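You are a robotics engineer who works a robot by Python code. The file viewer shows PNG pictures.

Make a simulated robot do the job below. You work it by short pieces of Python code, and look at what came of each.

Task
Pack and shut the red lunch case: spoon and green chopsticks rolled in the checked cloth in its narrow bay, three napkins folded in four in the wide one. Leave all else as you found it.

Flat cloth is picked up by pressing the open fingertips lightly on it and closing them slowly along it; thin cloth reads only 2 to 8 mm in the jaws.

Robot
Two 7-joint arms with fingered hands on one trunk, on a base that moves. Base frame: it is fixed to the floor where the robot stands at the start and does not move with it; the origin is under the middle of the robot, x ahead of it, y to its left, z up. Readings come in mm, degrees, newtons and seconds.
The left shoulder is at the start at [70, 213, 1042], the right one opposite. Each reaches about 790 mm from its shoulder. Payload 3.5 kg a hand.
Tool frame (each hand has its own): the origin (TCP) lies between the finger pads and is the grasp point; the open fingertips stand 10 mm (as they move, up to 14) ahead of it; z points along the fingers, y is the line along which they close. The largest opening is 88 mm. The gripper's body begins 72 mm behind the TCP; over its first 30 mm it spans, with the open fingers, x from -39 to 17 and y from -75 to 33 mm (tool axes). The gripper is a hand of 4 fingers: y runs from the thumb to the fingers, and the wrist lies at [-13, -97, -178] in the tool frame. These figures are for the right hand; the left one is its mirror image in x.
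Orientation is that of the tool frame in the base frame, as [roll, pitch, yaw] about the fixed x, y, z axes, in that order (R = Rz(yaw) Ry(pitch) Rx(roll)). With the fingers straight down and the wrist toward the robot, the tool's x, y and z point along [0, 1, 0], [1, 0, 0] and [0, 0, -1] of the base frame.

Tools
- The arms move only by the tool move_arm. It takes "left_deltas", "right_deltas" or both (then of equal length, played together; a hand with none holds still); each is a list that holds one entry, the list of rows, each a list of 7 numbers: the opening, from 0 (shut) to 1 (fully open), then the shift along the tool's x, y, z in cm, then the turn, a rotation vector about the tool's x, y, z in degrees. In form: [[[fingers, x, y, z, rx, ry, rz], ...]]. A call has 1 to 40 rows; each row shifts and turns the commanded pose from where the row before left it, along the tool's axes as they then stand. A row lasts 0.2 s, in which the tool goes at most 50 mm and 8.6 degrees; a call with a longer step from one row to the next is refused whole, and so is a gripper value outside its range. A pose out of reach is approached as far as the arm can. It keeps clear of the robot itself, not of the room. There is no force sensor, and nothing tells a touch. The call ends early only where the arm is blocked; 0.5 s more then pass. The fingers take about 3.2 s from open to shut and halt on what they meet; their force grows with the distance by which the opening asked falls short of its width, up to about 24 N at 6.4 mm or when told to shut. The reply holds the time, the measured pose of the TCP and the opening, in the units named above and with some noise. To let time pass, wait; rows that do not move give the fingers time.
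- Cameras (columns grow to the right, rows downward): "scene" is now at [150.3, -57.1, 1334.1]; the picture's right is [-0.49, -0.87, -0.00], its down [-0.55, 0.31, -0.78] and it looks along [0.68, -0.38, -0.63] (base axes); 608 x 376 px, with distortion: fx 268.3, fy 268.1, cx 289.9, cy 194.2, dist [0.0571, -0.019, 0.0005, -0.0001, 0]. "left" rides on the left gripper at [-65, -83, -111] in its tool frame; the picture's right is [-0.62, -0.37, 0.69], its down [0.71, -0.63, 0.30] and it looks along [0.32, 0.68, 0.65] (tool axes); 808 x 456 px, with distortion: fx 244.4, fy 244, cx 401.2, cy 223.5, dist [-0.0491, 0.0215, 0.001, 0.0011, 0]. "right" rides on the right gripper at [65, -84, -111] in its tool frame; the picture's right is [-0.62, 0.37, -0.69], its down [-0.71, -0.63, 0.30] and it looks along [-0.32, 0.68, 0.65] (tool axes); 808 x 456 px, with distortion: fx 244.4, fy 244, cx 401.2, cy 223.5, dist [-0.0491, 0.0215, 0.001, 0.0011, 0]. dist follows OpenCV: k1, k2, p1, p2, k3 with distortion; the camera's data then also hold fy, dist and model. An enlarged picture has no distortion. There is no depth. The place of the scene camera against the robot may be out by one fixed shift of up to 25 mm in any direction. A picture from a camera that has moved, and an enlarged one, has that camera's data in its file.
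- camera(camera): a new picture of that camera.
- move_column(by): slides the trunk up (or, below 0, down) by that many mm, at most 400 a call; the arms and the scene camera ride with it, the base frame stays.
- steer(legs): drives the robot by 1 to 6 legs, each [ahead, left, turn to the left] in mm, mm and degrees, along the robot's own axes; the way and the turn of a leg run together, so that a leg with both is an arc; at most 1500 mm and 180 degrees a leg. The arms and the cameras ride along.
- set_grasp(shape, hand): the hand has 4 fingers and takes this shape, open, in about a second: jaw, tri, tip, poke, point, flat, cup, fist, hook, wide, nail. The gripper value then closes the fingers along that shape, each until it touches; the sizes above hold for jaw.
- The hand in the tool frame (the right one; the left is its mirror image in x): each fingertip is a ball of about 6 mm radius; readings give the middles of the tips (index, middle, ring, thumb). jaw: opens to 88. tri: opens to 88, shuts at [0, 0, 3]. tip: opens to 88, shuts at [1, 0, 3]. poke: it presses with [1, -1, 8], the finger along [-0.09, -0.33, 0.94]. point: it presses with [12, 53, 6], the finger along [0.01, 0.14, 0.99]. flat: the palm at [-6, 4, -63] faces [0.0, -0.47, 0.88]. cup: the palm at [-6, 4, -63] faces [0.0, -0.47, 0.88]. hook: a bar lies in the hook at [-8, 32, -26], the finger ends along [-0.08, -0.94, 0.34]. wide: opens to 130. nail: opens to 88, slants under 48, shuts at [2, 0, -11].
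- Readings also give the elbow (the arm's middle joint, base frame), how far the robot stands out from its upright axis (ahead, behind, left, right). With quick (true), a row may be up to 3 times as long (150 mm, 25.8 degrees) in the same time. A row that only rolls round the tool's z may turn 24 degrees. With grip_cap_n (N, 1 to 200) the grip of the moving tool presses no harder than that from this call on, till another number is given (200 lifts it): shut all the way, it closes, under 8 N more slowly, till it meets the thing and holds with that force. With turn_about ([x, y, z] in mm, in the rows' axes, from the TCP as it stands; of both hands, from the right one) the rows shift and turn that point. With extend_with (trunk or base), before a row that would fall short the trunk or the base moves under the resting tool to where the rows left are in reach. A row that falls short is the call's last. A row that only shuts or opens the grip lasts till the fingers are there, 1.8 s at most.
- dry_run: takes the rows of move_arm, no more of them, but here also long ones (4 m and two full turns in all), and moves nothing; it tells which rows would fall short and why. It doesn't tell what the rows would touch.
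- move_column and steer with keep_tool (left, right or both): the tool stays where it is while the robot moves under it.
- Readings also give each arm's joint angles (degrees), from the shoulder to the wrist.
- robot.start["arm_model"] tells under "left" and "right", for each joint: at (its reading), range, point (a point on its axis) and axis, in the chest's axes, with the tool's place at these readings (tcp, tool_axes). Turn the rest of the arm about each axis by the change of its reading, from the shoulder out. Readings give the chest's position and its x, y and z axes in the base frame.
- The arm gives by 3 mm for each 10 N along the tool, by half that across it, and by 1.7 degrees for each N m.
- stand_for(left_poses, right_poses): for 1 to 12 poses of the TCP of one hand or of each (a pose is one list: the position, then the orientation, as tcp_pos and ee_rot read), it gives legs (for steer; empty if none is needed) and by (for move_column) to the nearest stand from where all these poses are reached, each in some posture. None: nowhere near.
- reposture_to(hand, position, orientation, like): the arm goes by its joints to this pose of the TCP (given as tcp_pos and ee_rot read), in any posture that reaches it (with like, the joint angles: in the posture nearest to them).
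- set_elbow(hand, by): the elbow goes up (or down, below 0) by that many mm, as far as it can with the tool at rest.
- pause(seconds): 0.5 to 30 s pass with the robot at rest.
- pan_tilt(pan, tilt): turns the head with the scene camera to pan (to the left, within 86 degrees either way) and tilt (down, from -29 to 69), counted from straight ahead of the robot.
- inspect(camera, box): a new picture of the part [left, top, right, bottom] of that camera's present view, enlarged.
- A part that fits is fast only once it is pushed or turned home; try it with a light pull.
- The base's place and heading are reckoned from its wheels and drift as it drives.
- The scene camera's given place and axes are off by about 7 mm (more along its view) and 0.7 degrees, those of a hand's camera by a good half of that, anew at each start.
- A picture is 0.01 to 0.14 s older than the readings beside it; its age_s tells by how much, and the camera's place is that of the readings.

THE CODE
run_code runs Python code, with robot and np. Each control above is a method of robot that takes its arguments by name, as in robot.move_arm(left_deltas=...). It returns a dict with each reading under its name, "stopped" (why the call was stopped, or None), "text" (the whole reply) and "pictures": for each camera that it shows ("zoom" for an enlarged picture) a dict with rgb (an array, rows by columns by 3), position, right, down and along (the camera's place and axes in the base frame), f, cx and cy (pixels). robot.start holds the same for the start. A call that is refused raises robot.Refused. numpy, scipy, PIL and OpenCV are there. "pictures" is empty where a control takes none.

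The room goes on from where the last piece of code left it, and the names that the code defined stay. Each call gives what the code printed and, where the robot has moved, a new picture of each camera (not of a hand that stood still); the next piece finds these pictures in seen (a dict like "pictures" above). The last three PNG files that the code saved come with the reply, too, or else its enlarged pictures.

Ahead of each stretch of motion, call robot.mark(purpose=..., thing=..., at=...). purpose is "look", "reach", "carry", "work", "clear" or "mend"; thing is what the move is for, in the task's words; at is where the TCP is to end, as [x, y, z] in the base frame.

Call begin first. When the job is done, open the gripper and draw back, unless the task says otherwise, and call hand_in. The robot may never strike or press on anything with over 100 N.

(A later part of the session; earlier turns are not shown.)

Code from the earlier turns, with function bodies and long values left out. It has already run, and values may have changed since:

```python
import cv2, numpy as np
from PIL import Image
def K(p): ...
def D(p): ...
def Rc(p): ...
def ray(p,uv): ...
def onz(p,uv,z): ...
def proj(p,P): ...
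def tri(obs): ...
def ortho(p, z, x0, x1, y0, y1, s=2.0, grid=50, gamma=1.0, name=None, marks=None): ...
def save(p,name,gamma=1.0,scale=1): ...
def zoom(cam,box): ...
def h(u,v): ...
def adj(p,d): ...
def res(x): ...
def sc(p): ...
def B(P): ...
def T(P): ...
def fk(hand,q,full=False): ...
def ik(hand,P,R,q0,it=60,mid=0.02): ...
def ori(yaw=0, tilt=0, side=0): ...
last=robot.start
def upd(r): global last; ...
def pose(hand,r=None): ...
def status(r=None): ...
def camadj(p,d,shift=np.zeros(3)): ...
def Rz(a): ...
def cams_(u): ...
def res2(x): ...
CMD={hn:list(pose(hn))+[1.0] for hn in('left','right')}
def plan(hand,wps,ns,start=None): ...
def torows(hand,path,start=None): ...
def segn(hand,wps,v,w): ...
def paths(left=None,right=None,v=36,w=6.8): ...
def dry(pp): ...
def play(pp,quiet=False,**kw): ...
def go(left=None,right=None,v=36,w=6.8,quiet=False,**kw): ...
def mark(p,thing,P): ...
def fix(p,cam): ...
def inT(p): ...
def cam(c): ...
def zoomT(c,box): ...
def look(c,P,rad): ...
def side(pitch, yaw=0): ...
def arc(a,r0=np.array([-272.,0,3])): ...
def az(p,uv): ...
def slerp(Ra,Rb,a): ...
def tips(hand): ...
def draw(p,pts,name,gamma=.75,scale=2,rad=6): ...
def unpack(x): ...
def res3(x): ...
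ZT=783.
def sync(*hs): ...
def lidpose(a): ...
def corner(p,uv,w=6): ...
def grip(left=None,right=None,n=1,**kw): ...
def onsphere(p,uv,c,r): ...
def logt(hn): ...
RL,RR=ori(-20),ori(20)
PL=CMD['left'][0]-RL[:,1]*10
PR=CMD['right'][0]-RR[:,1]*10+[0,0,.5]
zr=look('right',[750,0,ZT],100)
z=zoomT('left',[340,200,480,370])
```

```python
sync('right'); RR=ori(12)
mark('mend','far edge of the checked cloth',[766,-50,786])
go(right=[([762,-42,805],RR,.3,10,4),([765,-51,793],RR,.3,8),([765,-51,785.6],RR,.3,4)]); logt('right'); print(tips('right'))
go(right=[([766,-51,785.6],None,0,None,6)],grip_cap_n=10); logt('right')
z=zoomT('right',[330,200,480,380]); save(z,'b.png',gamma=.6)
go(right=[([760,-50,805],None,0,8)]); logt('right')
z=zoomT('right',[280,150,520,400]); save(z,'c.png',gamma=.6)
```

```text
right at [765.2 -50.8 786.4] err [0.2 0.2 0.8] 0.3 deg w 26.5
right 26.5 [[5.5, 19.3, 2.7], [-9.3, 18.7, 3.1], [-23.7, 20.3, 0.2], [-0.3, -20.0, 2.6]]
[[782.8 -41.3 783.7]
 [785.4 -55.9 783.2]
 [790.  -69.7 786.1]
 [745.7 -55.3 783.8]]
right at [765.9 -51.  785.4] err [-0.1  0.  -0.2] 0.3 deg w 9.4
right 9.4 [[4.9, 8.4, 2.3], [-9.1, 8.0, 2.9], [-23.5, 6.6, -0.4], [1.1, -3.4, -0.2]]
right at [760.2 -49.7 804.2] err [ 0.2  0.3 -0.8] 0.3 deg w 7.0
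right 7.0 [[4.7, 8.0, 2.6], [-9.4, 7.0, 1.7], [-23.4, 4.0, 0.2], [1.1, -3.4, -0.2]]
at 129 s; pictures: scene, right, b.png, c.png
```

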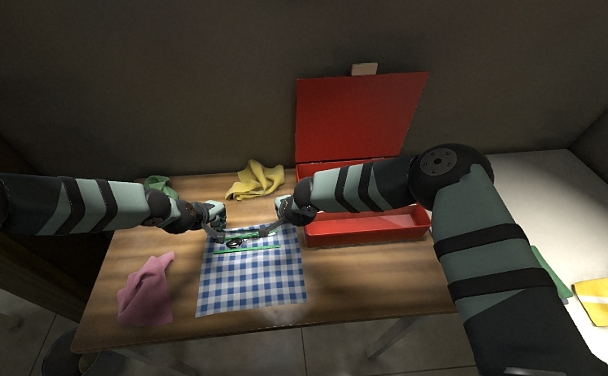

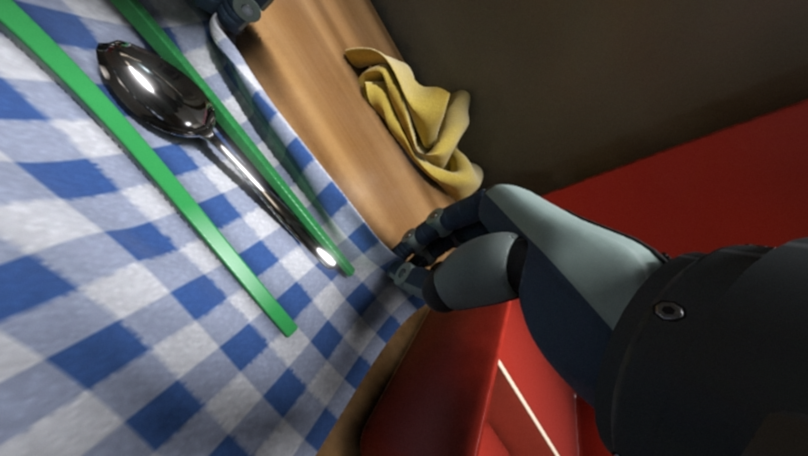

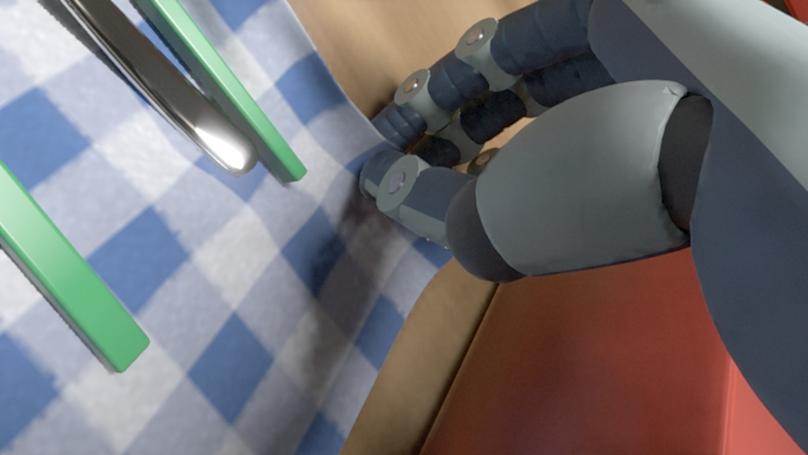

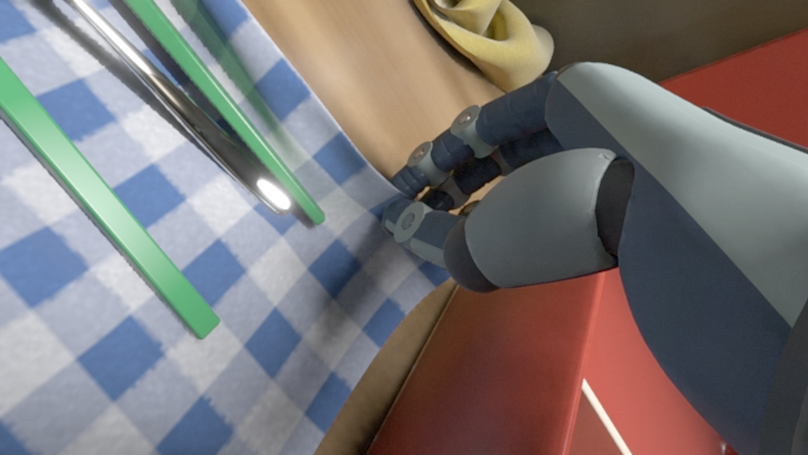

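```python
sync()
mark('work','checked cloth folded over the cutlery',[716,114,808])
pp=paths(left=[([745,115,820],ori(-17,12),0,10),([717,114,808],ori(-15,24),0,9)],right=[([733,-50,814],ori(12,12),0,10),([704,-51,801],ori(12,24),0,9)])
dry(pp); play(pp); logt('left'); logt('right')
z=zoomT('scene',[185,195,325,325]); save(z,'a.png',gamma=.7,scale=2)
```

```text
7 rows: every row is in reach
left fingertips at the last pose, as now bent (base frame): [[725.0, -77.0, 807.0], [731.0, -63.0, 806.0], [733.0, -46.0, 808.0], [722.0, -67.0, 804.0]]
right fingertips at the last pose, as now bent (base frame): [[678.0, -218.0, 802.0], [676.0, -232.0, 802.0], [672.0, -246.0, 803.0], [667.0, -222.0, 800.0]]
left at [717.4 112.9 808.1] err [ 0.4 -1.1  0.1] 0.4 deg w 0.0
right at [704.  -50.5 801.1] err [-0.   0.5  0.1] 0.4 deg w 7.0
left 0.0 [[-6.1, 4.9, 2.6], [9.0, 3.3, 3.7], [23.2, -2.0, -0.4], [-0.2, -3.4, 2.5]]
right 7.0 [[4.7, 8.0, 2.6], [-9.4, 7.0, 1.7], [-23.4, 4.0, 0.2], [1.1, -3.4, -0.2]]
at 132 s; pictures: scene, right, left, a.png
```

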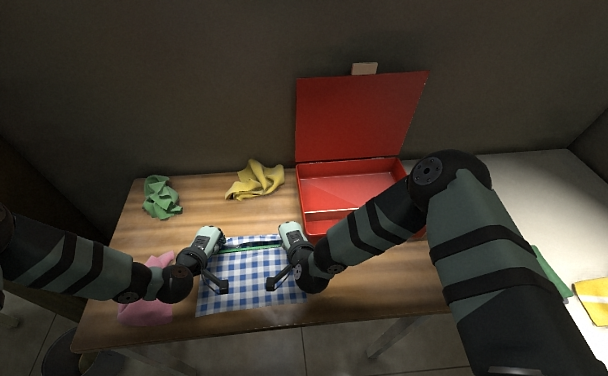

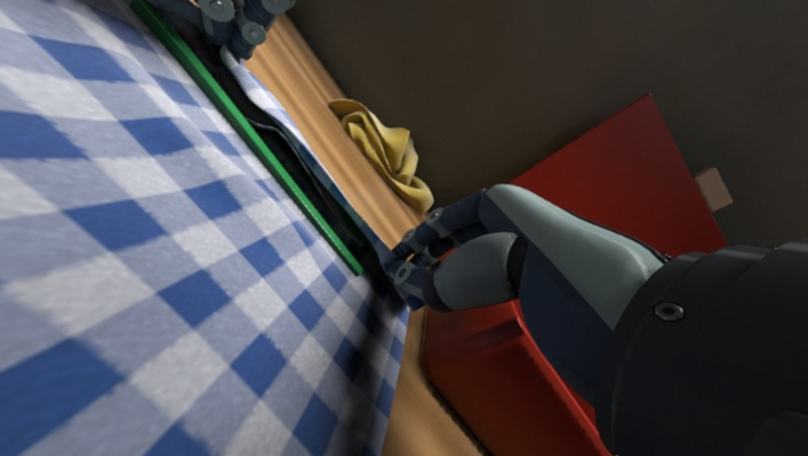

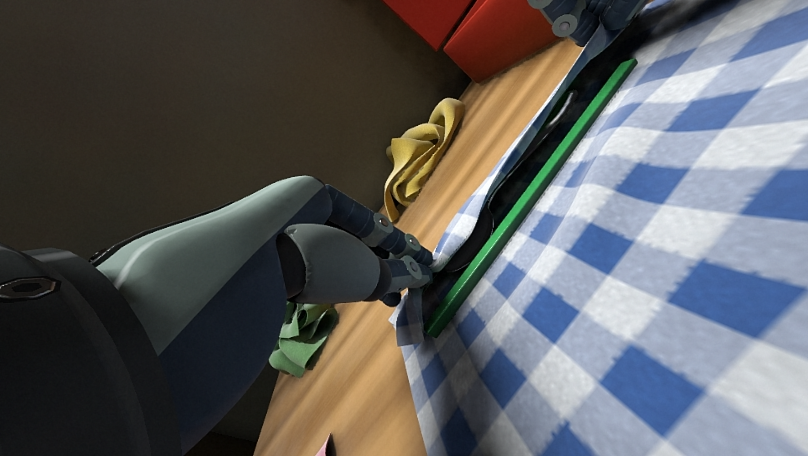

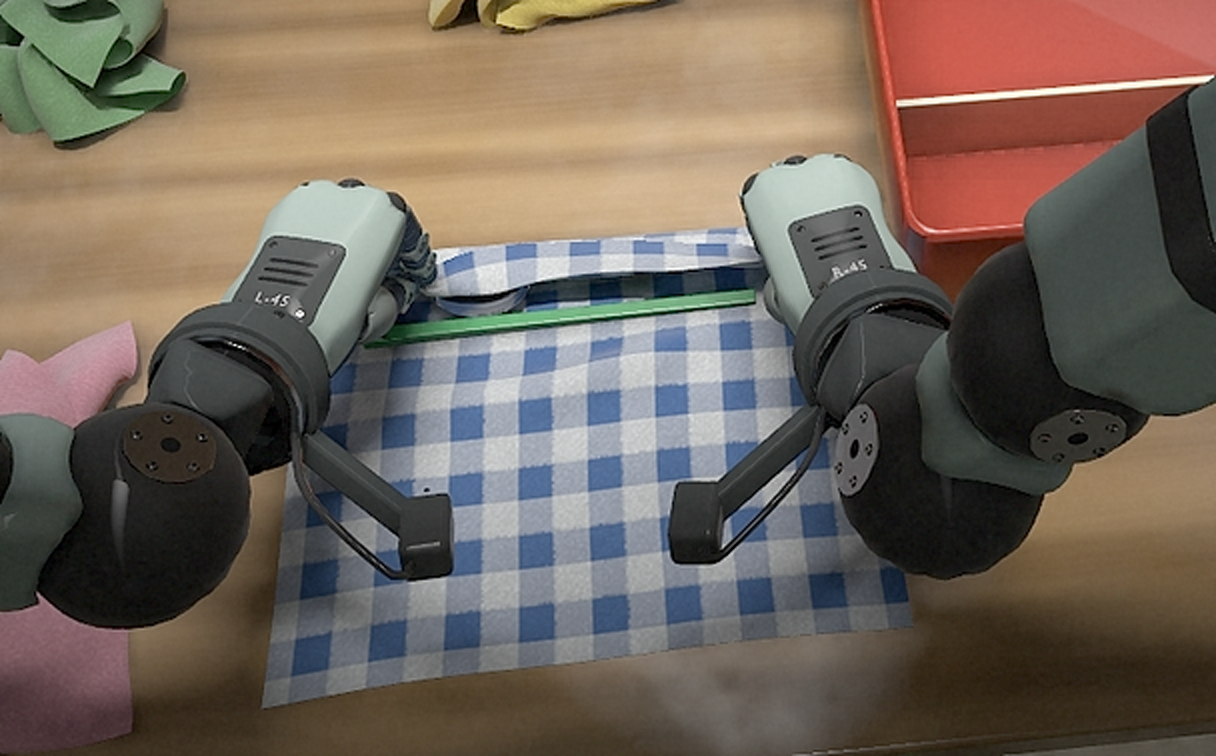

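```python
a=ortho(z,ZT+8,520,800,-130,200,s=2.5,grid=20,gamma=.8)
go(left=[([699,114,805],ori(-15,26),0,6)],right=[([685,-51,797],ori(12,26),0,6)])
z=zoomT('scene',[185,195,325,325]); b=ortho(z,ZT+8,520,800,-130,200,s=2.5,grid=20,gamma=.8)
Image.fromarray(np.hstack([a,b])).save('a.png')
z=zoomT('left',[370,0,680,400]); save(z,'b.png',gamma=.55,scale=1.5)
```

```text
left at [699.5 114.1 805.3] err [0.5 0.1 0.3] 0.5 deg w 0.0
right at [684.3 -50.3 797.1] err [-0.7  0.7  0.1] 0.4 deg w 7.0
at 133 s; pictures: scene, right, left, a.png, b.png
```

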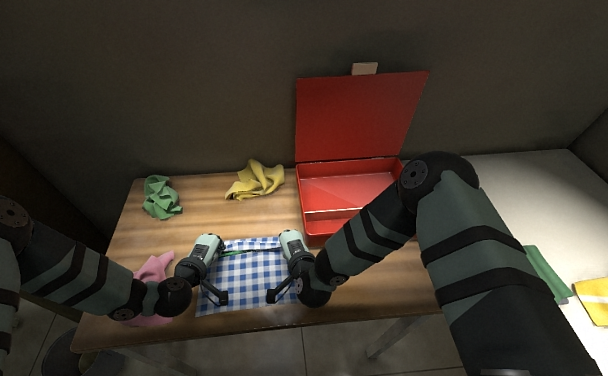

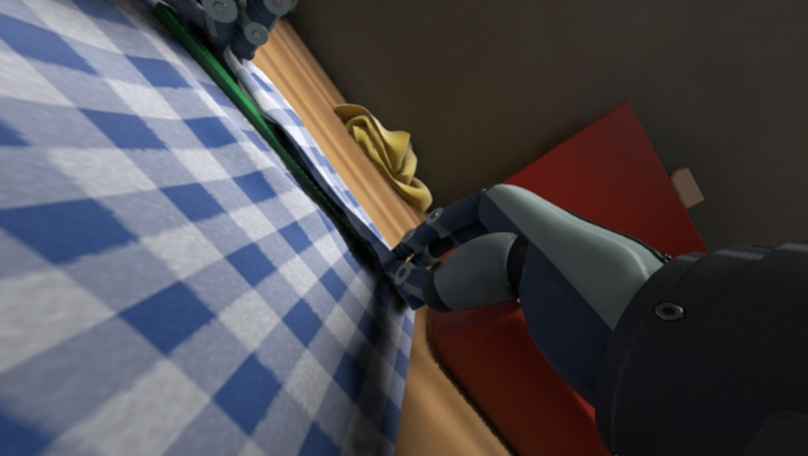

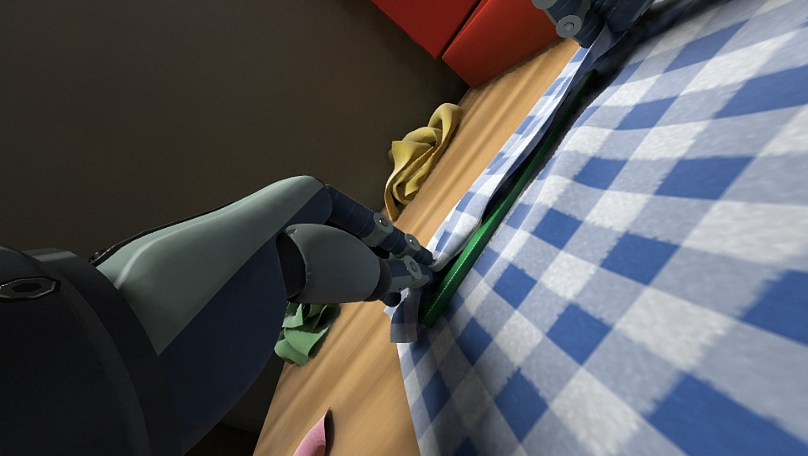

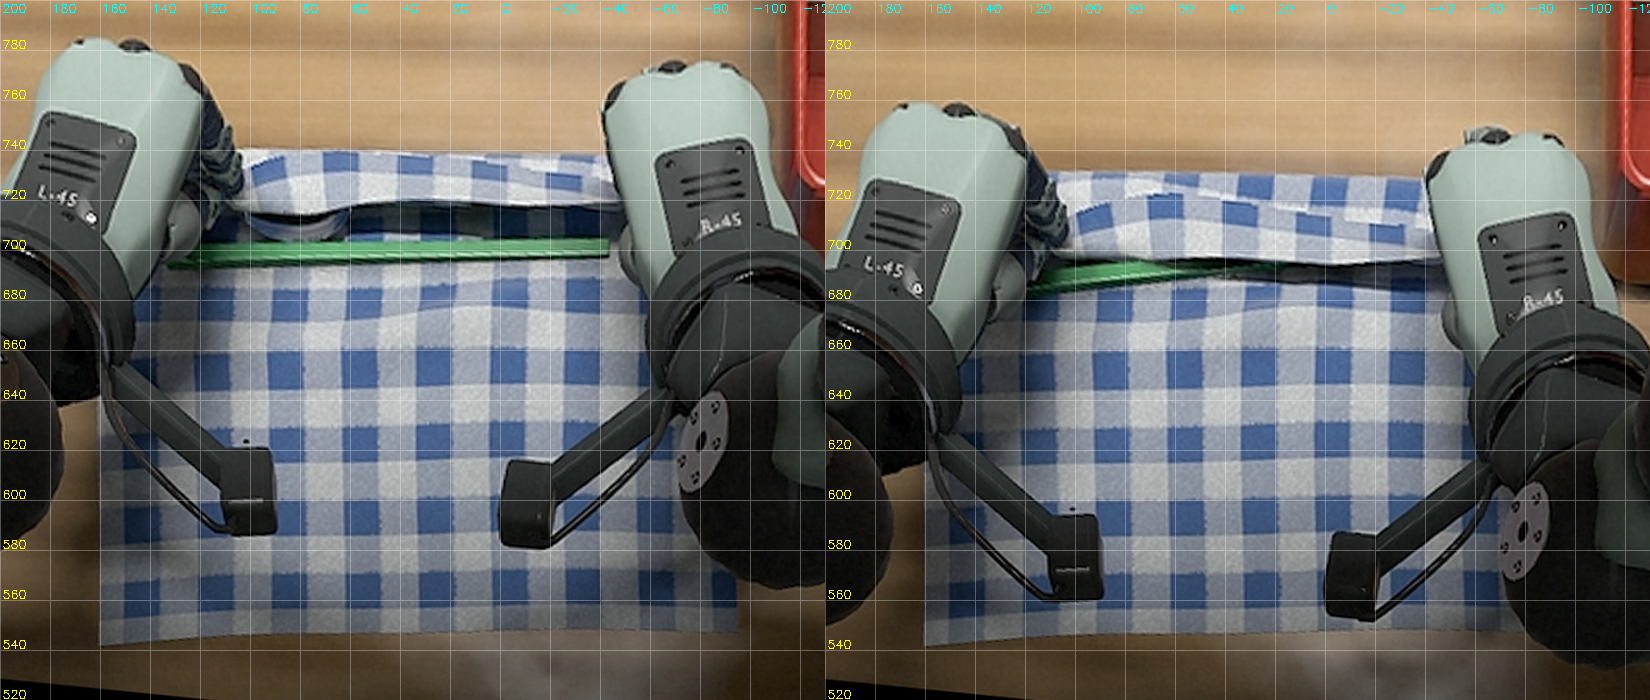

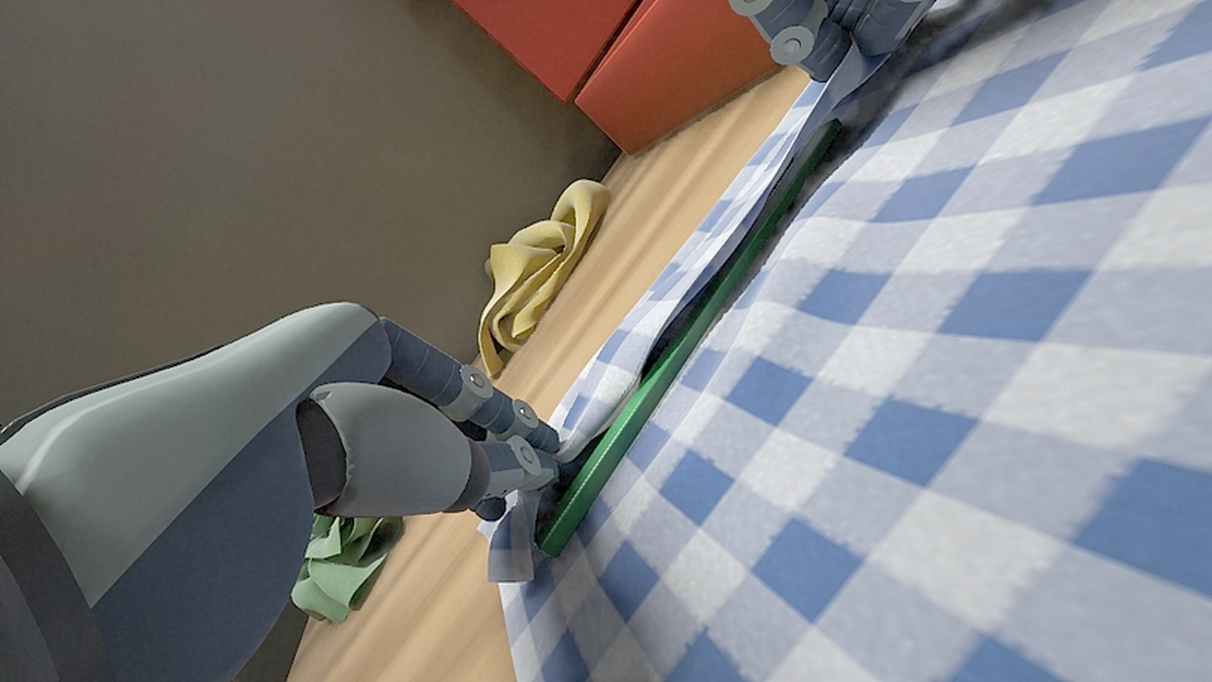

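```python
go(left=[([688,114,803],None,0,6)],right=[([677,-51,794],None,0,6)])
mark('clear','flap of the checked cloth',[640,135,860])
go(left=[([684,114,804],None,.25,None,2),([668,118,835],ori(-15,18),.3,14),([630,140,870],ori(-15,6),.3,26)],
   right=[([673,-51,795],None,.25,None,2),([657,-54,828],ori(12,18),.3,14),([620,-68,864],ori(15,6),.3,26)])
z=zoomT('scene',[185,195,325,325]); ortho(z,ZT+8,520,800,-130,200,s=3,grid=20,gamma=.8,name='a.png')
```

```text
left at [689.1 113.  803.2] err [ 1.1 -1.   0.2] 0.5 deg w 0.0
right at [676.9 -50.3 794.2] err [-0.1  0.7  0.2] 0.4 deg w 7.0
left at [629.7 138.9 870.4] err [-0.3 -1.1  0.4] 0.4 deg w 27.3
right at [619.3 -68.1 863.2] err [-0.7 -0.1 -0.8] 0.2 deg w 26.9
at 136 s; pictures: scene, right, left, a.png
```

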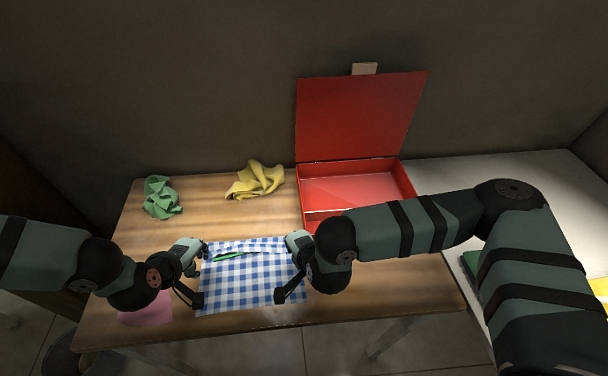

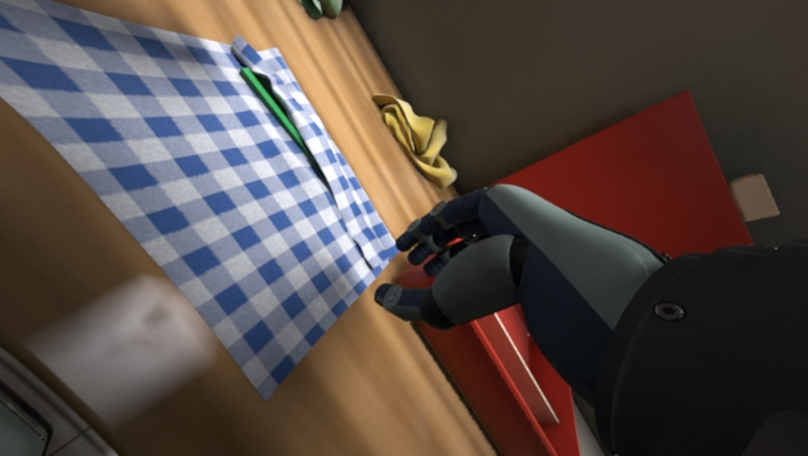

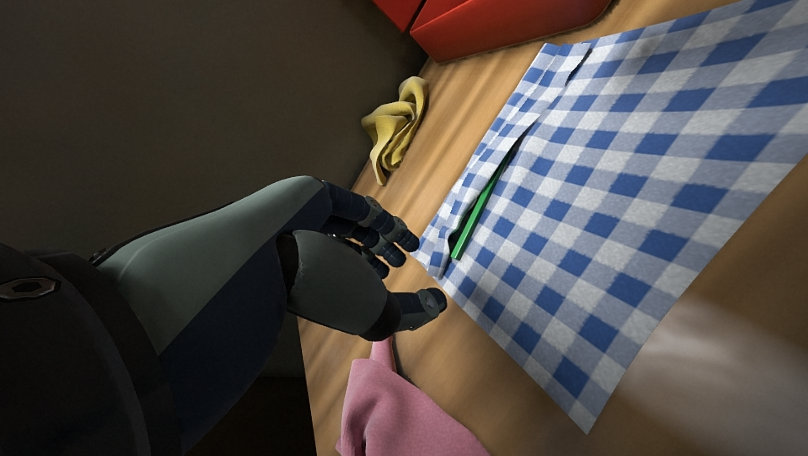

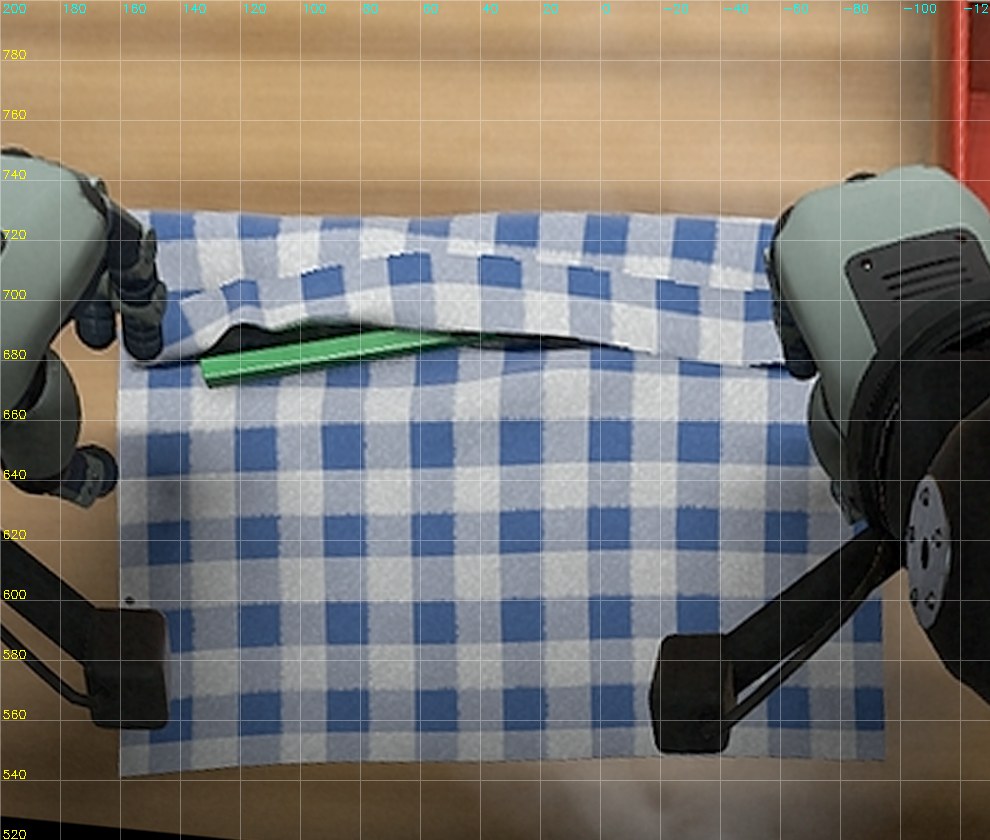

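```python
ZL,ZR=782.5,777.3   # cloth top on the table, in each hand's own reckoning
cl=onz(cam('left'),(588,434),ZL); cr=onz(cam('right'),(267,400),ZR); print(cl,cr)
sync()
RL,RR=ori(-45),ori(45)
PL=np.r_[cl[:2],812]+RL[:,1]*23; PR=np.r_[cr[:2],807]+RR[:,1]*23
mark('reach','near corners of the checked cloth',PL-[0,0,22])
pp=paths(left=[(PL,RL,.26,24)],right=[(PR,RR,.26,24)]); dry(pp); play(pp,grip_cap_n=10)
def handmap(hand,c,rad=60,z=None,s=4,name=None,grid=10,gamma=.75):
    z=z or dict(left=ZL,right=ZR)[hand]; p=cam(hand)
    pz=look(hand,[c[0],c[1],z],rad)
    return ortho(pz,z,c[0]-rad,c[0]+rad,c[1]-rad,c[1]+rad,s=s,grid=grid,gamma=gamma,marks=tips(hand),name=name)
def both(cl,cr,rad=60,s=5,name='a.png',**k):
    Image.fromarray(np.hstack([handmap('left',np.round(cl),rad,s=s,**k),handmap('right',np.round(cr),rad,s=s,**k)])).save(name)
both(PL,PR)
```

```text
[545.6 161.5 782.5] [544.6 -92.7 777.3]
5 rows: every row is in reach
left fingertips at the last pose, as now bent (base frame): [[586.0, -17.0, 809.0], [598.0, -10.0, 809.0], [611.0, -3.0, 812.0], [571.0, 19.0, 810.0]]
right fingertips at the last pose, as now bent (base frame): [[539.0, -198.0, 805.0], [546.0, -210.0, 805.0], [554.0, -222.0, 808.0], [508.0, -222.0, 806.0]]
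left at [562.  145.7 811.8] err [ 0.2  0.5 -0.2] 0.3 deg w 24.2
right at [560.5 -76.4 808. ] err [-0.4 -0.   1. ] 0.4 deg w 25.0
at 138 s; pictures: scene, right, left, a.png
```

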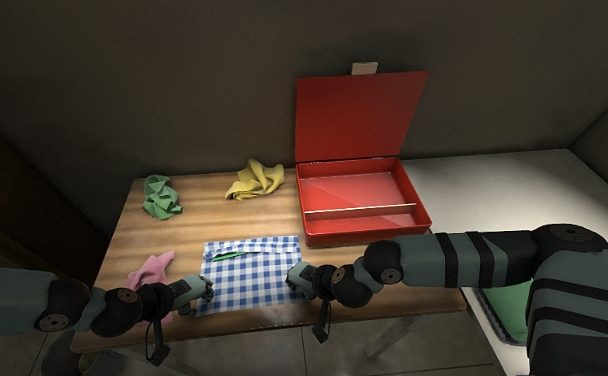

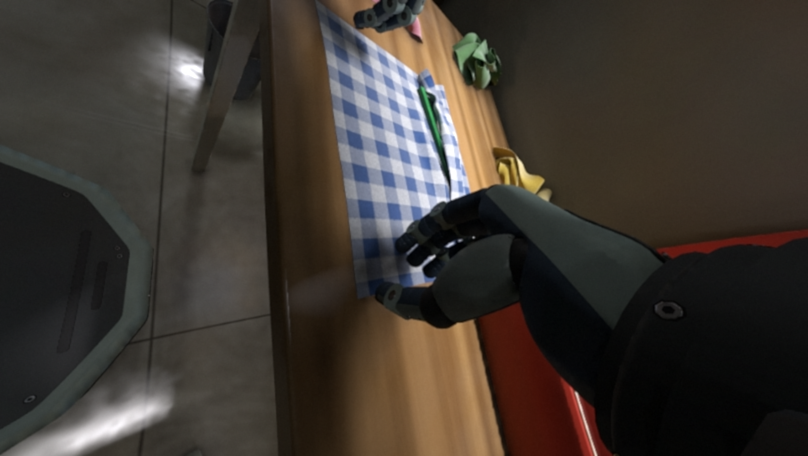

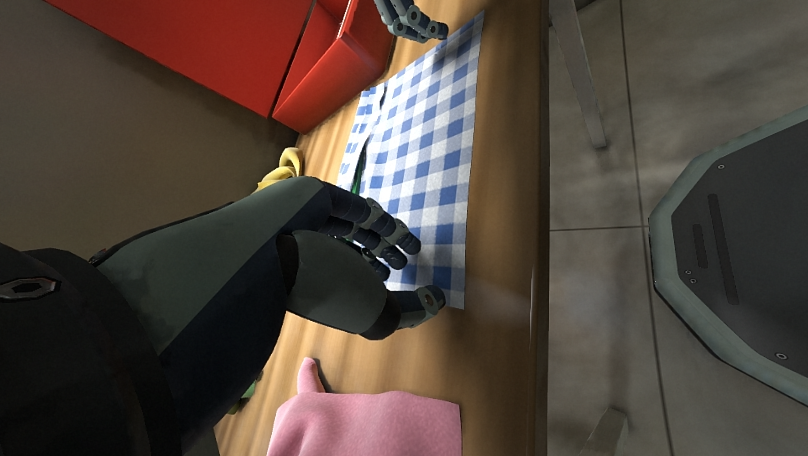

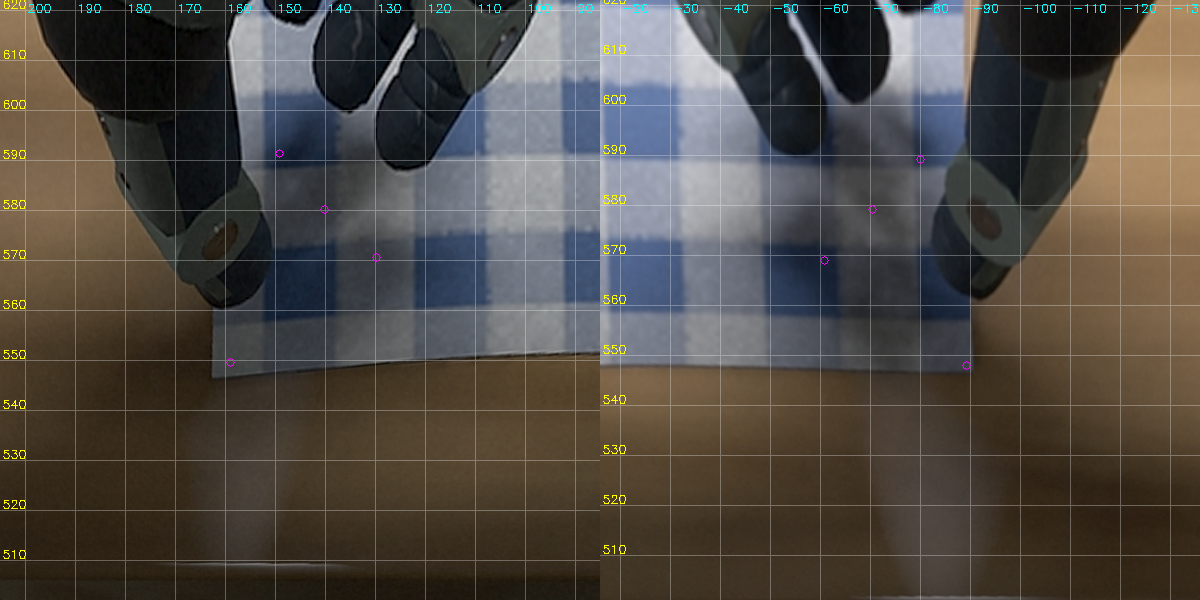

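```python
sync()
PL=CMD['left'][0]+RL[:,1]*1.5; PR=CMD['right'][0]+RR[:,1]*4.5
go(left=[(np.r_[PL[:2],797],RL,None,12),(np.r_[PL[:2],790.5],RL,None,4)],right=[(np.r_[PR[:2],792],RR,None,12),(np.r_[PR[:2],785.8],RR,None,4)])
```

```text
left at [563.2 144.5 791.2] err [ 0.1 -0.2  0.7] 0.2 deg w 24.6
right at [565.3 -70.8 789.8] err [1.6 2.5 4. ] 0.5 deg w 21.8
at 139 s; pictures: scene, right, left
```

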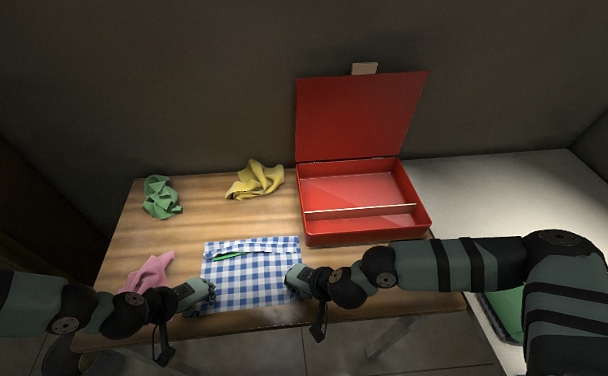

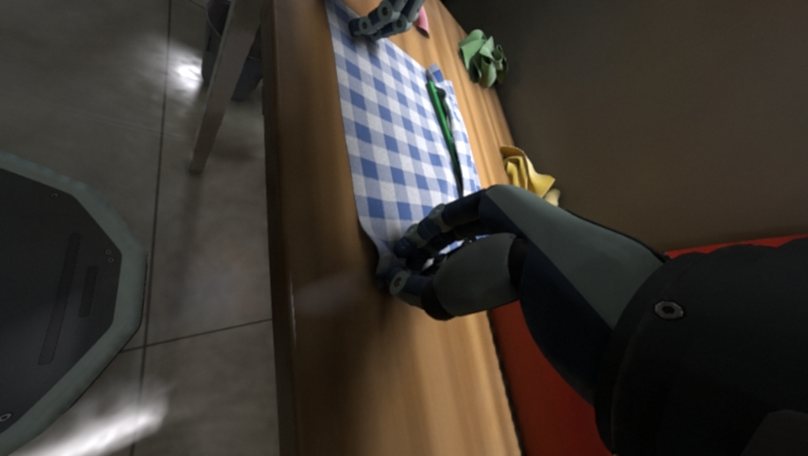

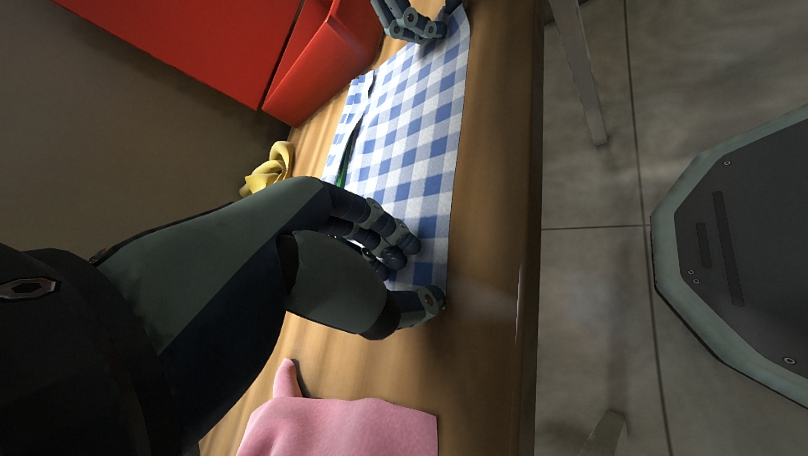

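```python
logt('left'); logt('right')
go(left=[(CMD['left'][0]+[0,0,-.2],None,0,None,5)],right=[(CMD['right'][0]+[0,0,2.8],None,0,None,5)],grip_cap_n=10); logt('left'); logt('right')
mark('work','checked cloth wound round the cutlery',[792,140,806])
go(left=[(CMD['left'][0]+[8,0,24],None,0,9)],right=[(CMD['right'][0]+[8,0,24],None,0,9)]); logt('left'); logt('right')
a=zoomT('left',[340,170,540,380]); b=zoomT('right',[270,170,470,380])
save(np.vstack([a['rgb'],b['rgb']]),'a.png',gamma=.6)
```

```text
left 24.6 [[-5.2, 17.4, 3.5], [8.9, 16.7, 2.8], [23.2, 18.2, 0.0], [0.3, -18.1, 1.9]]
right 21.8 [[5.4, 13.9, 1.8], [-9.4, 14.6, 1.9], [-22.9, 12.9, -0.2], [1.0, -9.0, 0.1]]
left at [563.4 144.2 791.8] err [ 0.4 -0.4  1.5] 0.2 deg w 0.0
right at [565.3 -71.7 790.6] err [1.6 1.5 2. ] 0.3 deg w 6.2
left 0.0 [[-5.9, 1.5, 3.0], [10.0, 0.8, 4.0], [22.6, -1.2, 1.0], [1.2, -4.8, 3.4]]
right 6.2 [[5.7, 7.2, 3.3], [-8.7, 6.6, 1.8], [-22.8, 4.6, -0.3], [1.0, -4.2, -0.2]]
left at [571.6 144.3 814.7] err [ 0.5 -0.3  0.4] 0.3 deg w 0.0
right at [572.4 -73.4 812.4] err [ 0.6 -0.2 -0.2] 0.1 deg w 5.9
left 0.0 [[-5.6, 0.8, 2.9], [9.5, 1.5, 3.3], [23.3, 2.9, 0.0], [1.2, -4.8, 3.4]]
right 5.9 [[5.7, 7.2, 3.3], [-8.7, 6.6, 1.8], [-22.8, 4.6, -0.3], [1.0, -2.9, 0.1]]
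at 146 s; pictures: scene, right, left, a.png
```

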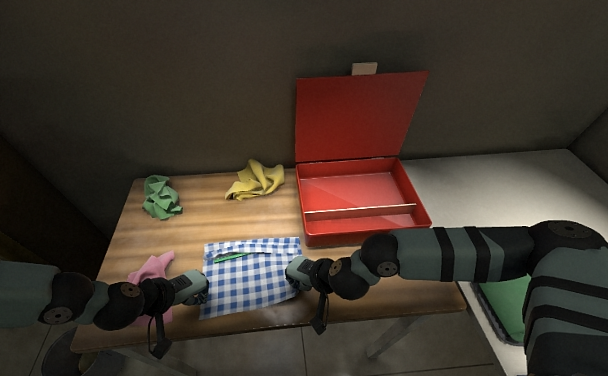

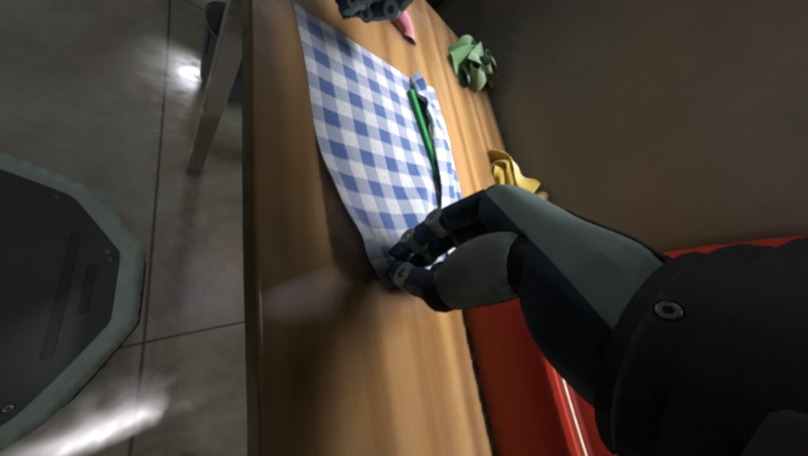

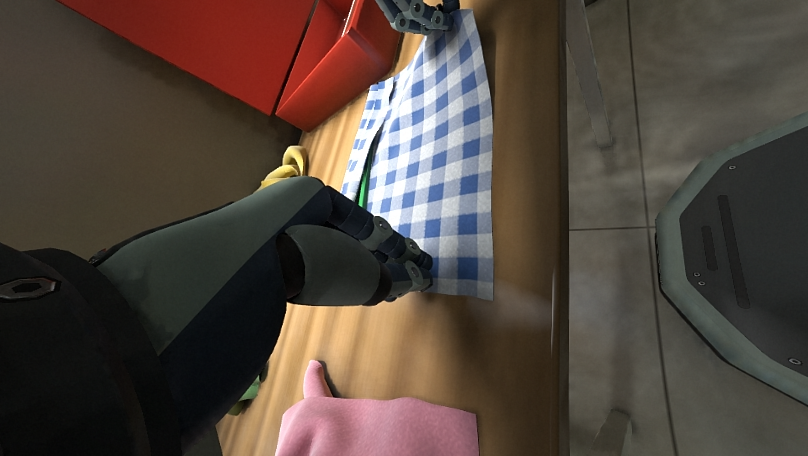

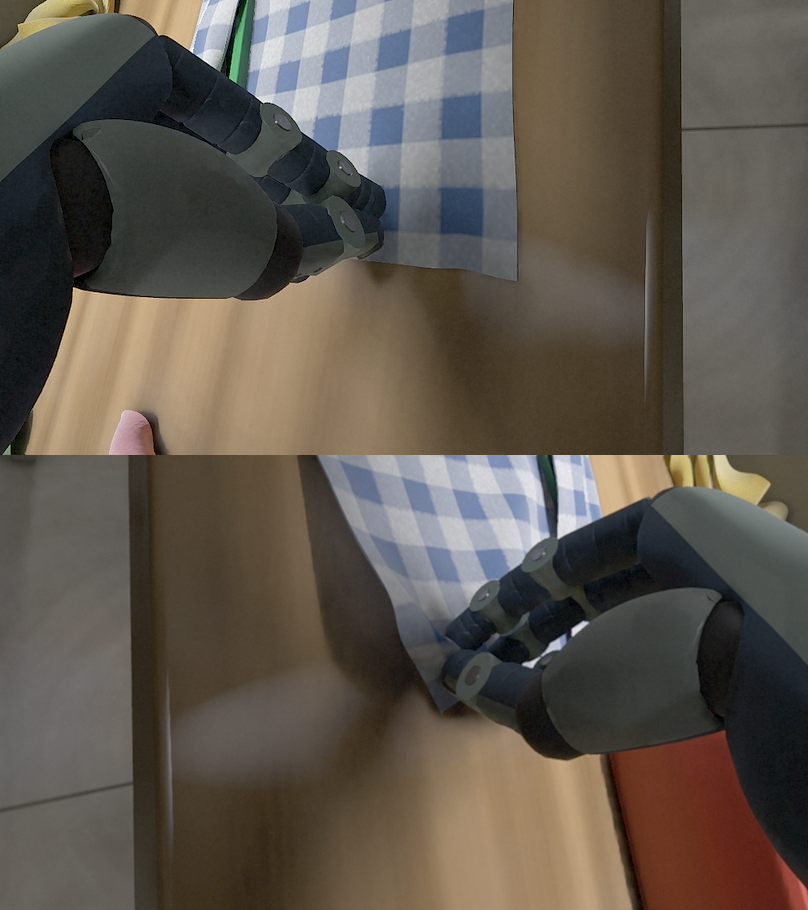

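```python
cl=onz(cam('left'),(493,300),ZL); print(cl)
RL=ori(-45,3); sync('left')
yl=np.r_[ori(-45)[:2,1],0]
PL=np.r_[cl[:2],0]+yl*27
mark('mend','near left corner of the checked cloth',PL+[0,0,790])
go(left=[(PL+[3,0,806],RL,.3,8,4),(PL+[0,0,796],RL,.3,8),(PL+[0,0,789.7],RL,.3,4)]); logt('left'); print(tips('left'))
```

```text
[538.9 153.1 782.5]
left at [557.8 133.6 792.3] err [-0.3 -0.4  2.6] 0.2 deg w 26.5
left 26.5 [[-4.7, 19.6, 3.1], [9.3, 19.2, 3.0], [22.7, 20.2, 0.6], [0.2, -19.9, 2.2]]
[[568.5 116.4 790.2]
 [578.  126.6 790.3]
 [588.1 135.5 792.7]
 [543.9 147.7 789.1]]
at 150 s; pictures: scene, left
```

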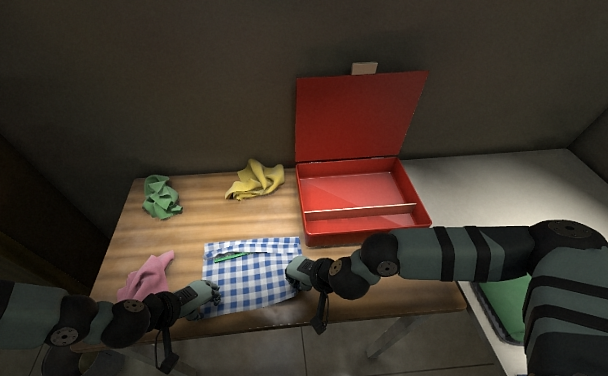

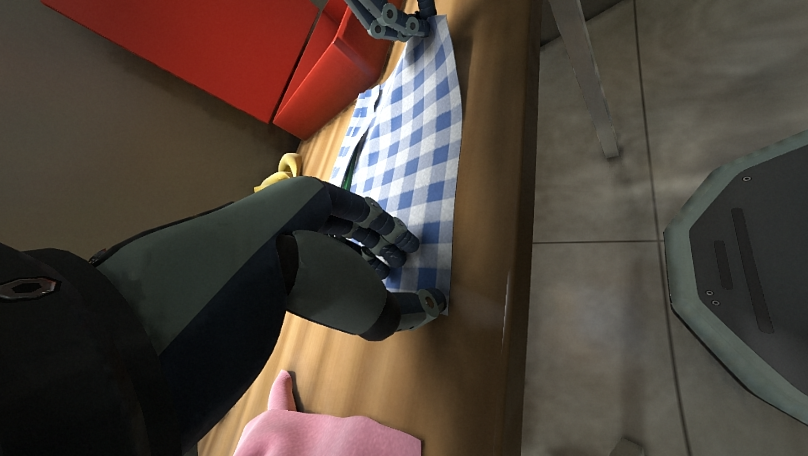

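```python
go(left=[(CMD['left'][0]+[0,0,0],None,0,None,6)],grip_cap_n=10); logt('left')
a=zoomT('left',[340,170,540,380]); save(a,'a.png',gamma=.6)
if last['left_gripper_width']>1.5:
    mark('work','checked cloth wound round the cutlery',[792,140,806])
    go(left=[(CMD['left'][0]+[12,2,25],None,0,9)]); logt('left')
```

```text
left at [558.  133.2 792. ] err [-0.1 -0.8  2.3] 0.2 deg w 0.0
left 0.0 [[-6.5, 3.5, 4.2], [9.5, 1.1, 4.3], [22.9, -2.4, 0.4], [0.8, -3.4, 3.1]]
at 155 s; pictures: scene, left, a.png
```

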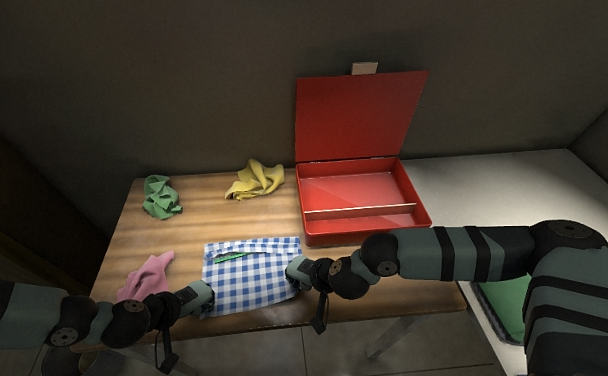

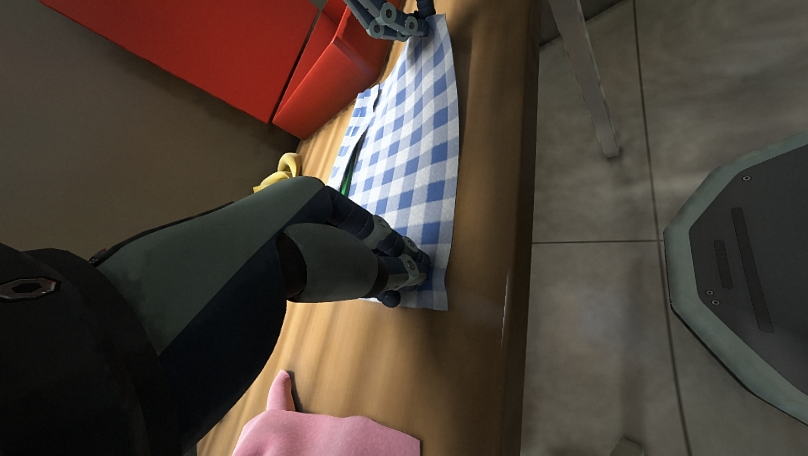

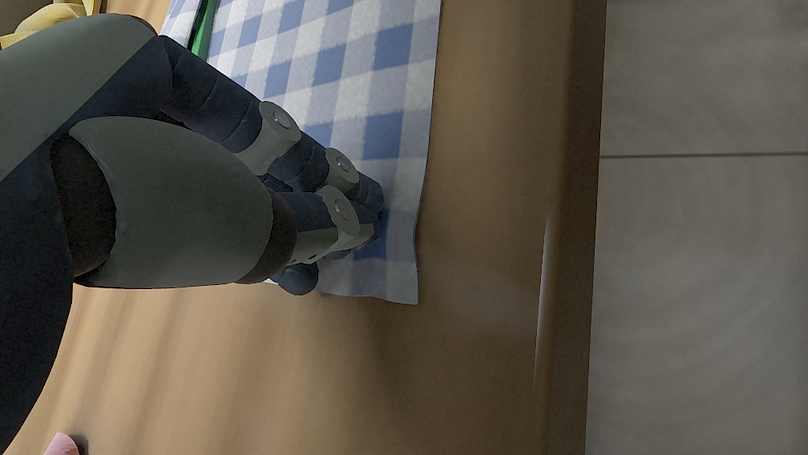

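```python
sync('left')
P=CMD['left'][0]
go(left=[(P+[0,0,14],None,0,7)])
a=handmap('left',[560,135],60,s=5,name='a.png'); logt('left')
```

```text
left at [557.7 134.  803.7] err [-0.3  0.8 -2.3] 0.1 deg w 0.0
left 0.0 [[-4.7, 4.5, 3.5], [9.3, 1.3, 3.5], [23.0, 0.6, 0.5], [0.0, -2.1, 2.9]]
at 157 s; pictures: scene, left, a.png
```

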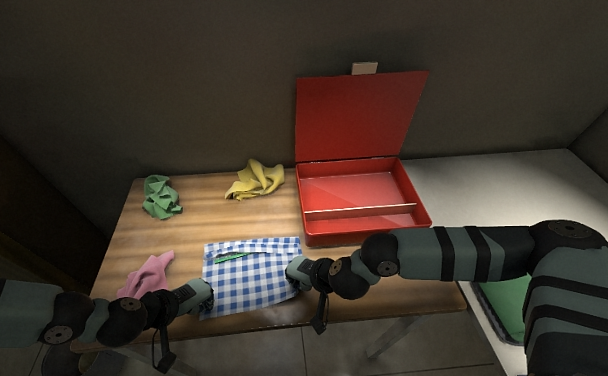

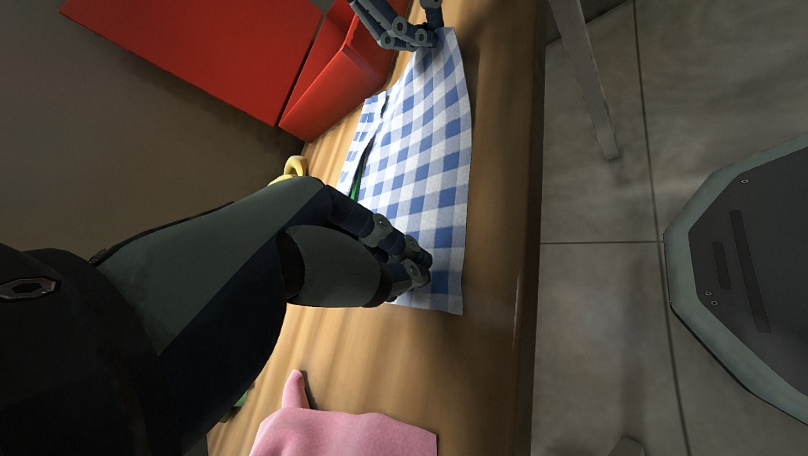

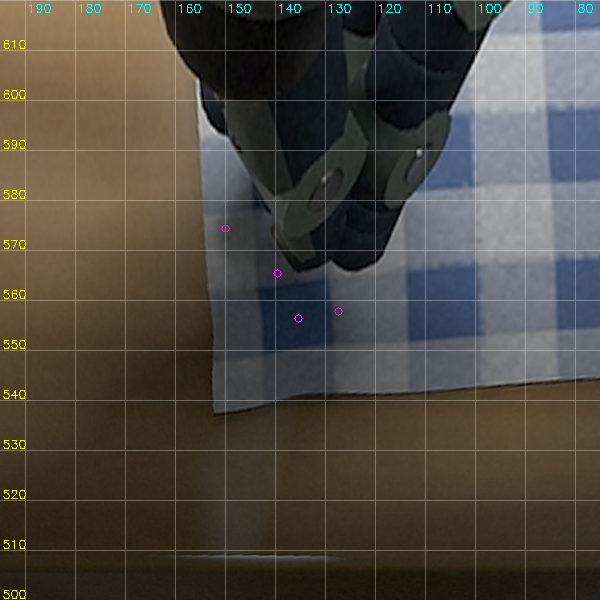

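```python
RL=ori(-86,2); sync('left')
pp=paths(left=[([554,126,803],RL,.37,8,5),([553.5,126,795],RL,.37,6),([553.5,126,789.7],RL,.37,4)]); dry(pp); play(pp); logt('left'); print(tips('left'))
go(left=[(None,None,0,None,7)],grip_cap_n=10); logt('left')
a=zoomT('left',[340,170,540,380]); save(a,'a.png',gamma=.6)
```

```text
11 rows: every row is in reach
left fingertips at the last pose, as now bent (base frame): [[563.0, -16.0, 787.0], [576.0, -18.0, 787.0], [590.0, -21.0, 790.0], [569.0, -12.0, 787.0]]
left at [553.8 125.4 791.9] err [ 0.3 -0.6  2.2] 0.5 deg w 31.2
left 31.2 [[-5.5, 22.3, 2.7], [8.6, 21.9, 2.7], [23.0, 22.0, 0.5], [0.3, -24.4, 2.7]]
[[549.8 102.7 789.9]
 [563.8 104.  790. ]
 [578.2 104.9 792.3]
 [552.5 149.6 788.4]]
left at [553.7 125.9 789.7] err [ 0.2 -0.1  0. ] 0.5 deg w 13.7
left 13.7 [[-4.9, 8.9, 0.8], [10.3, 11.1, 2.2], [22.9, 8.5, 0.7], [-0.5, -2.4, -1.4]]
at 165 s; pictures: scene, left, a.png
```

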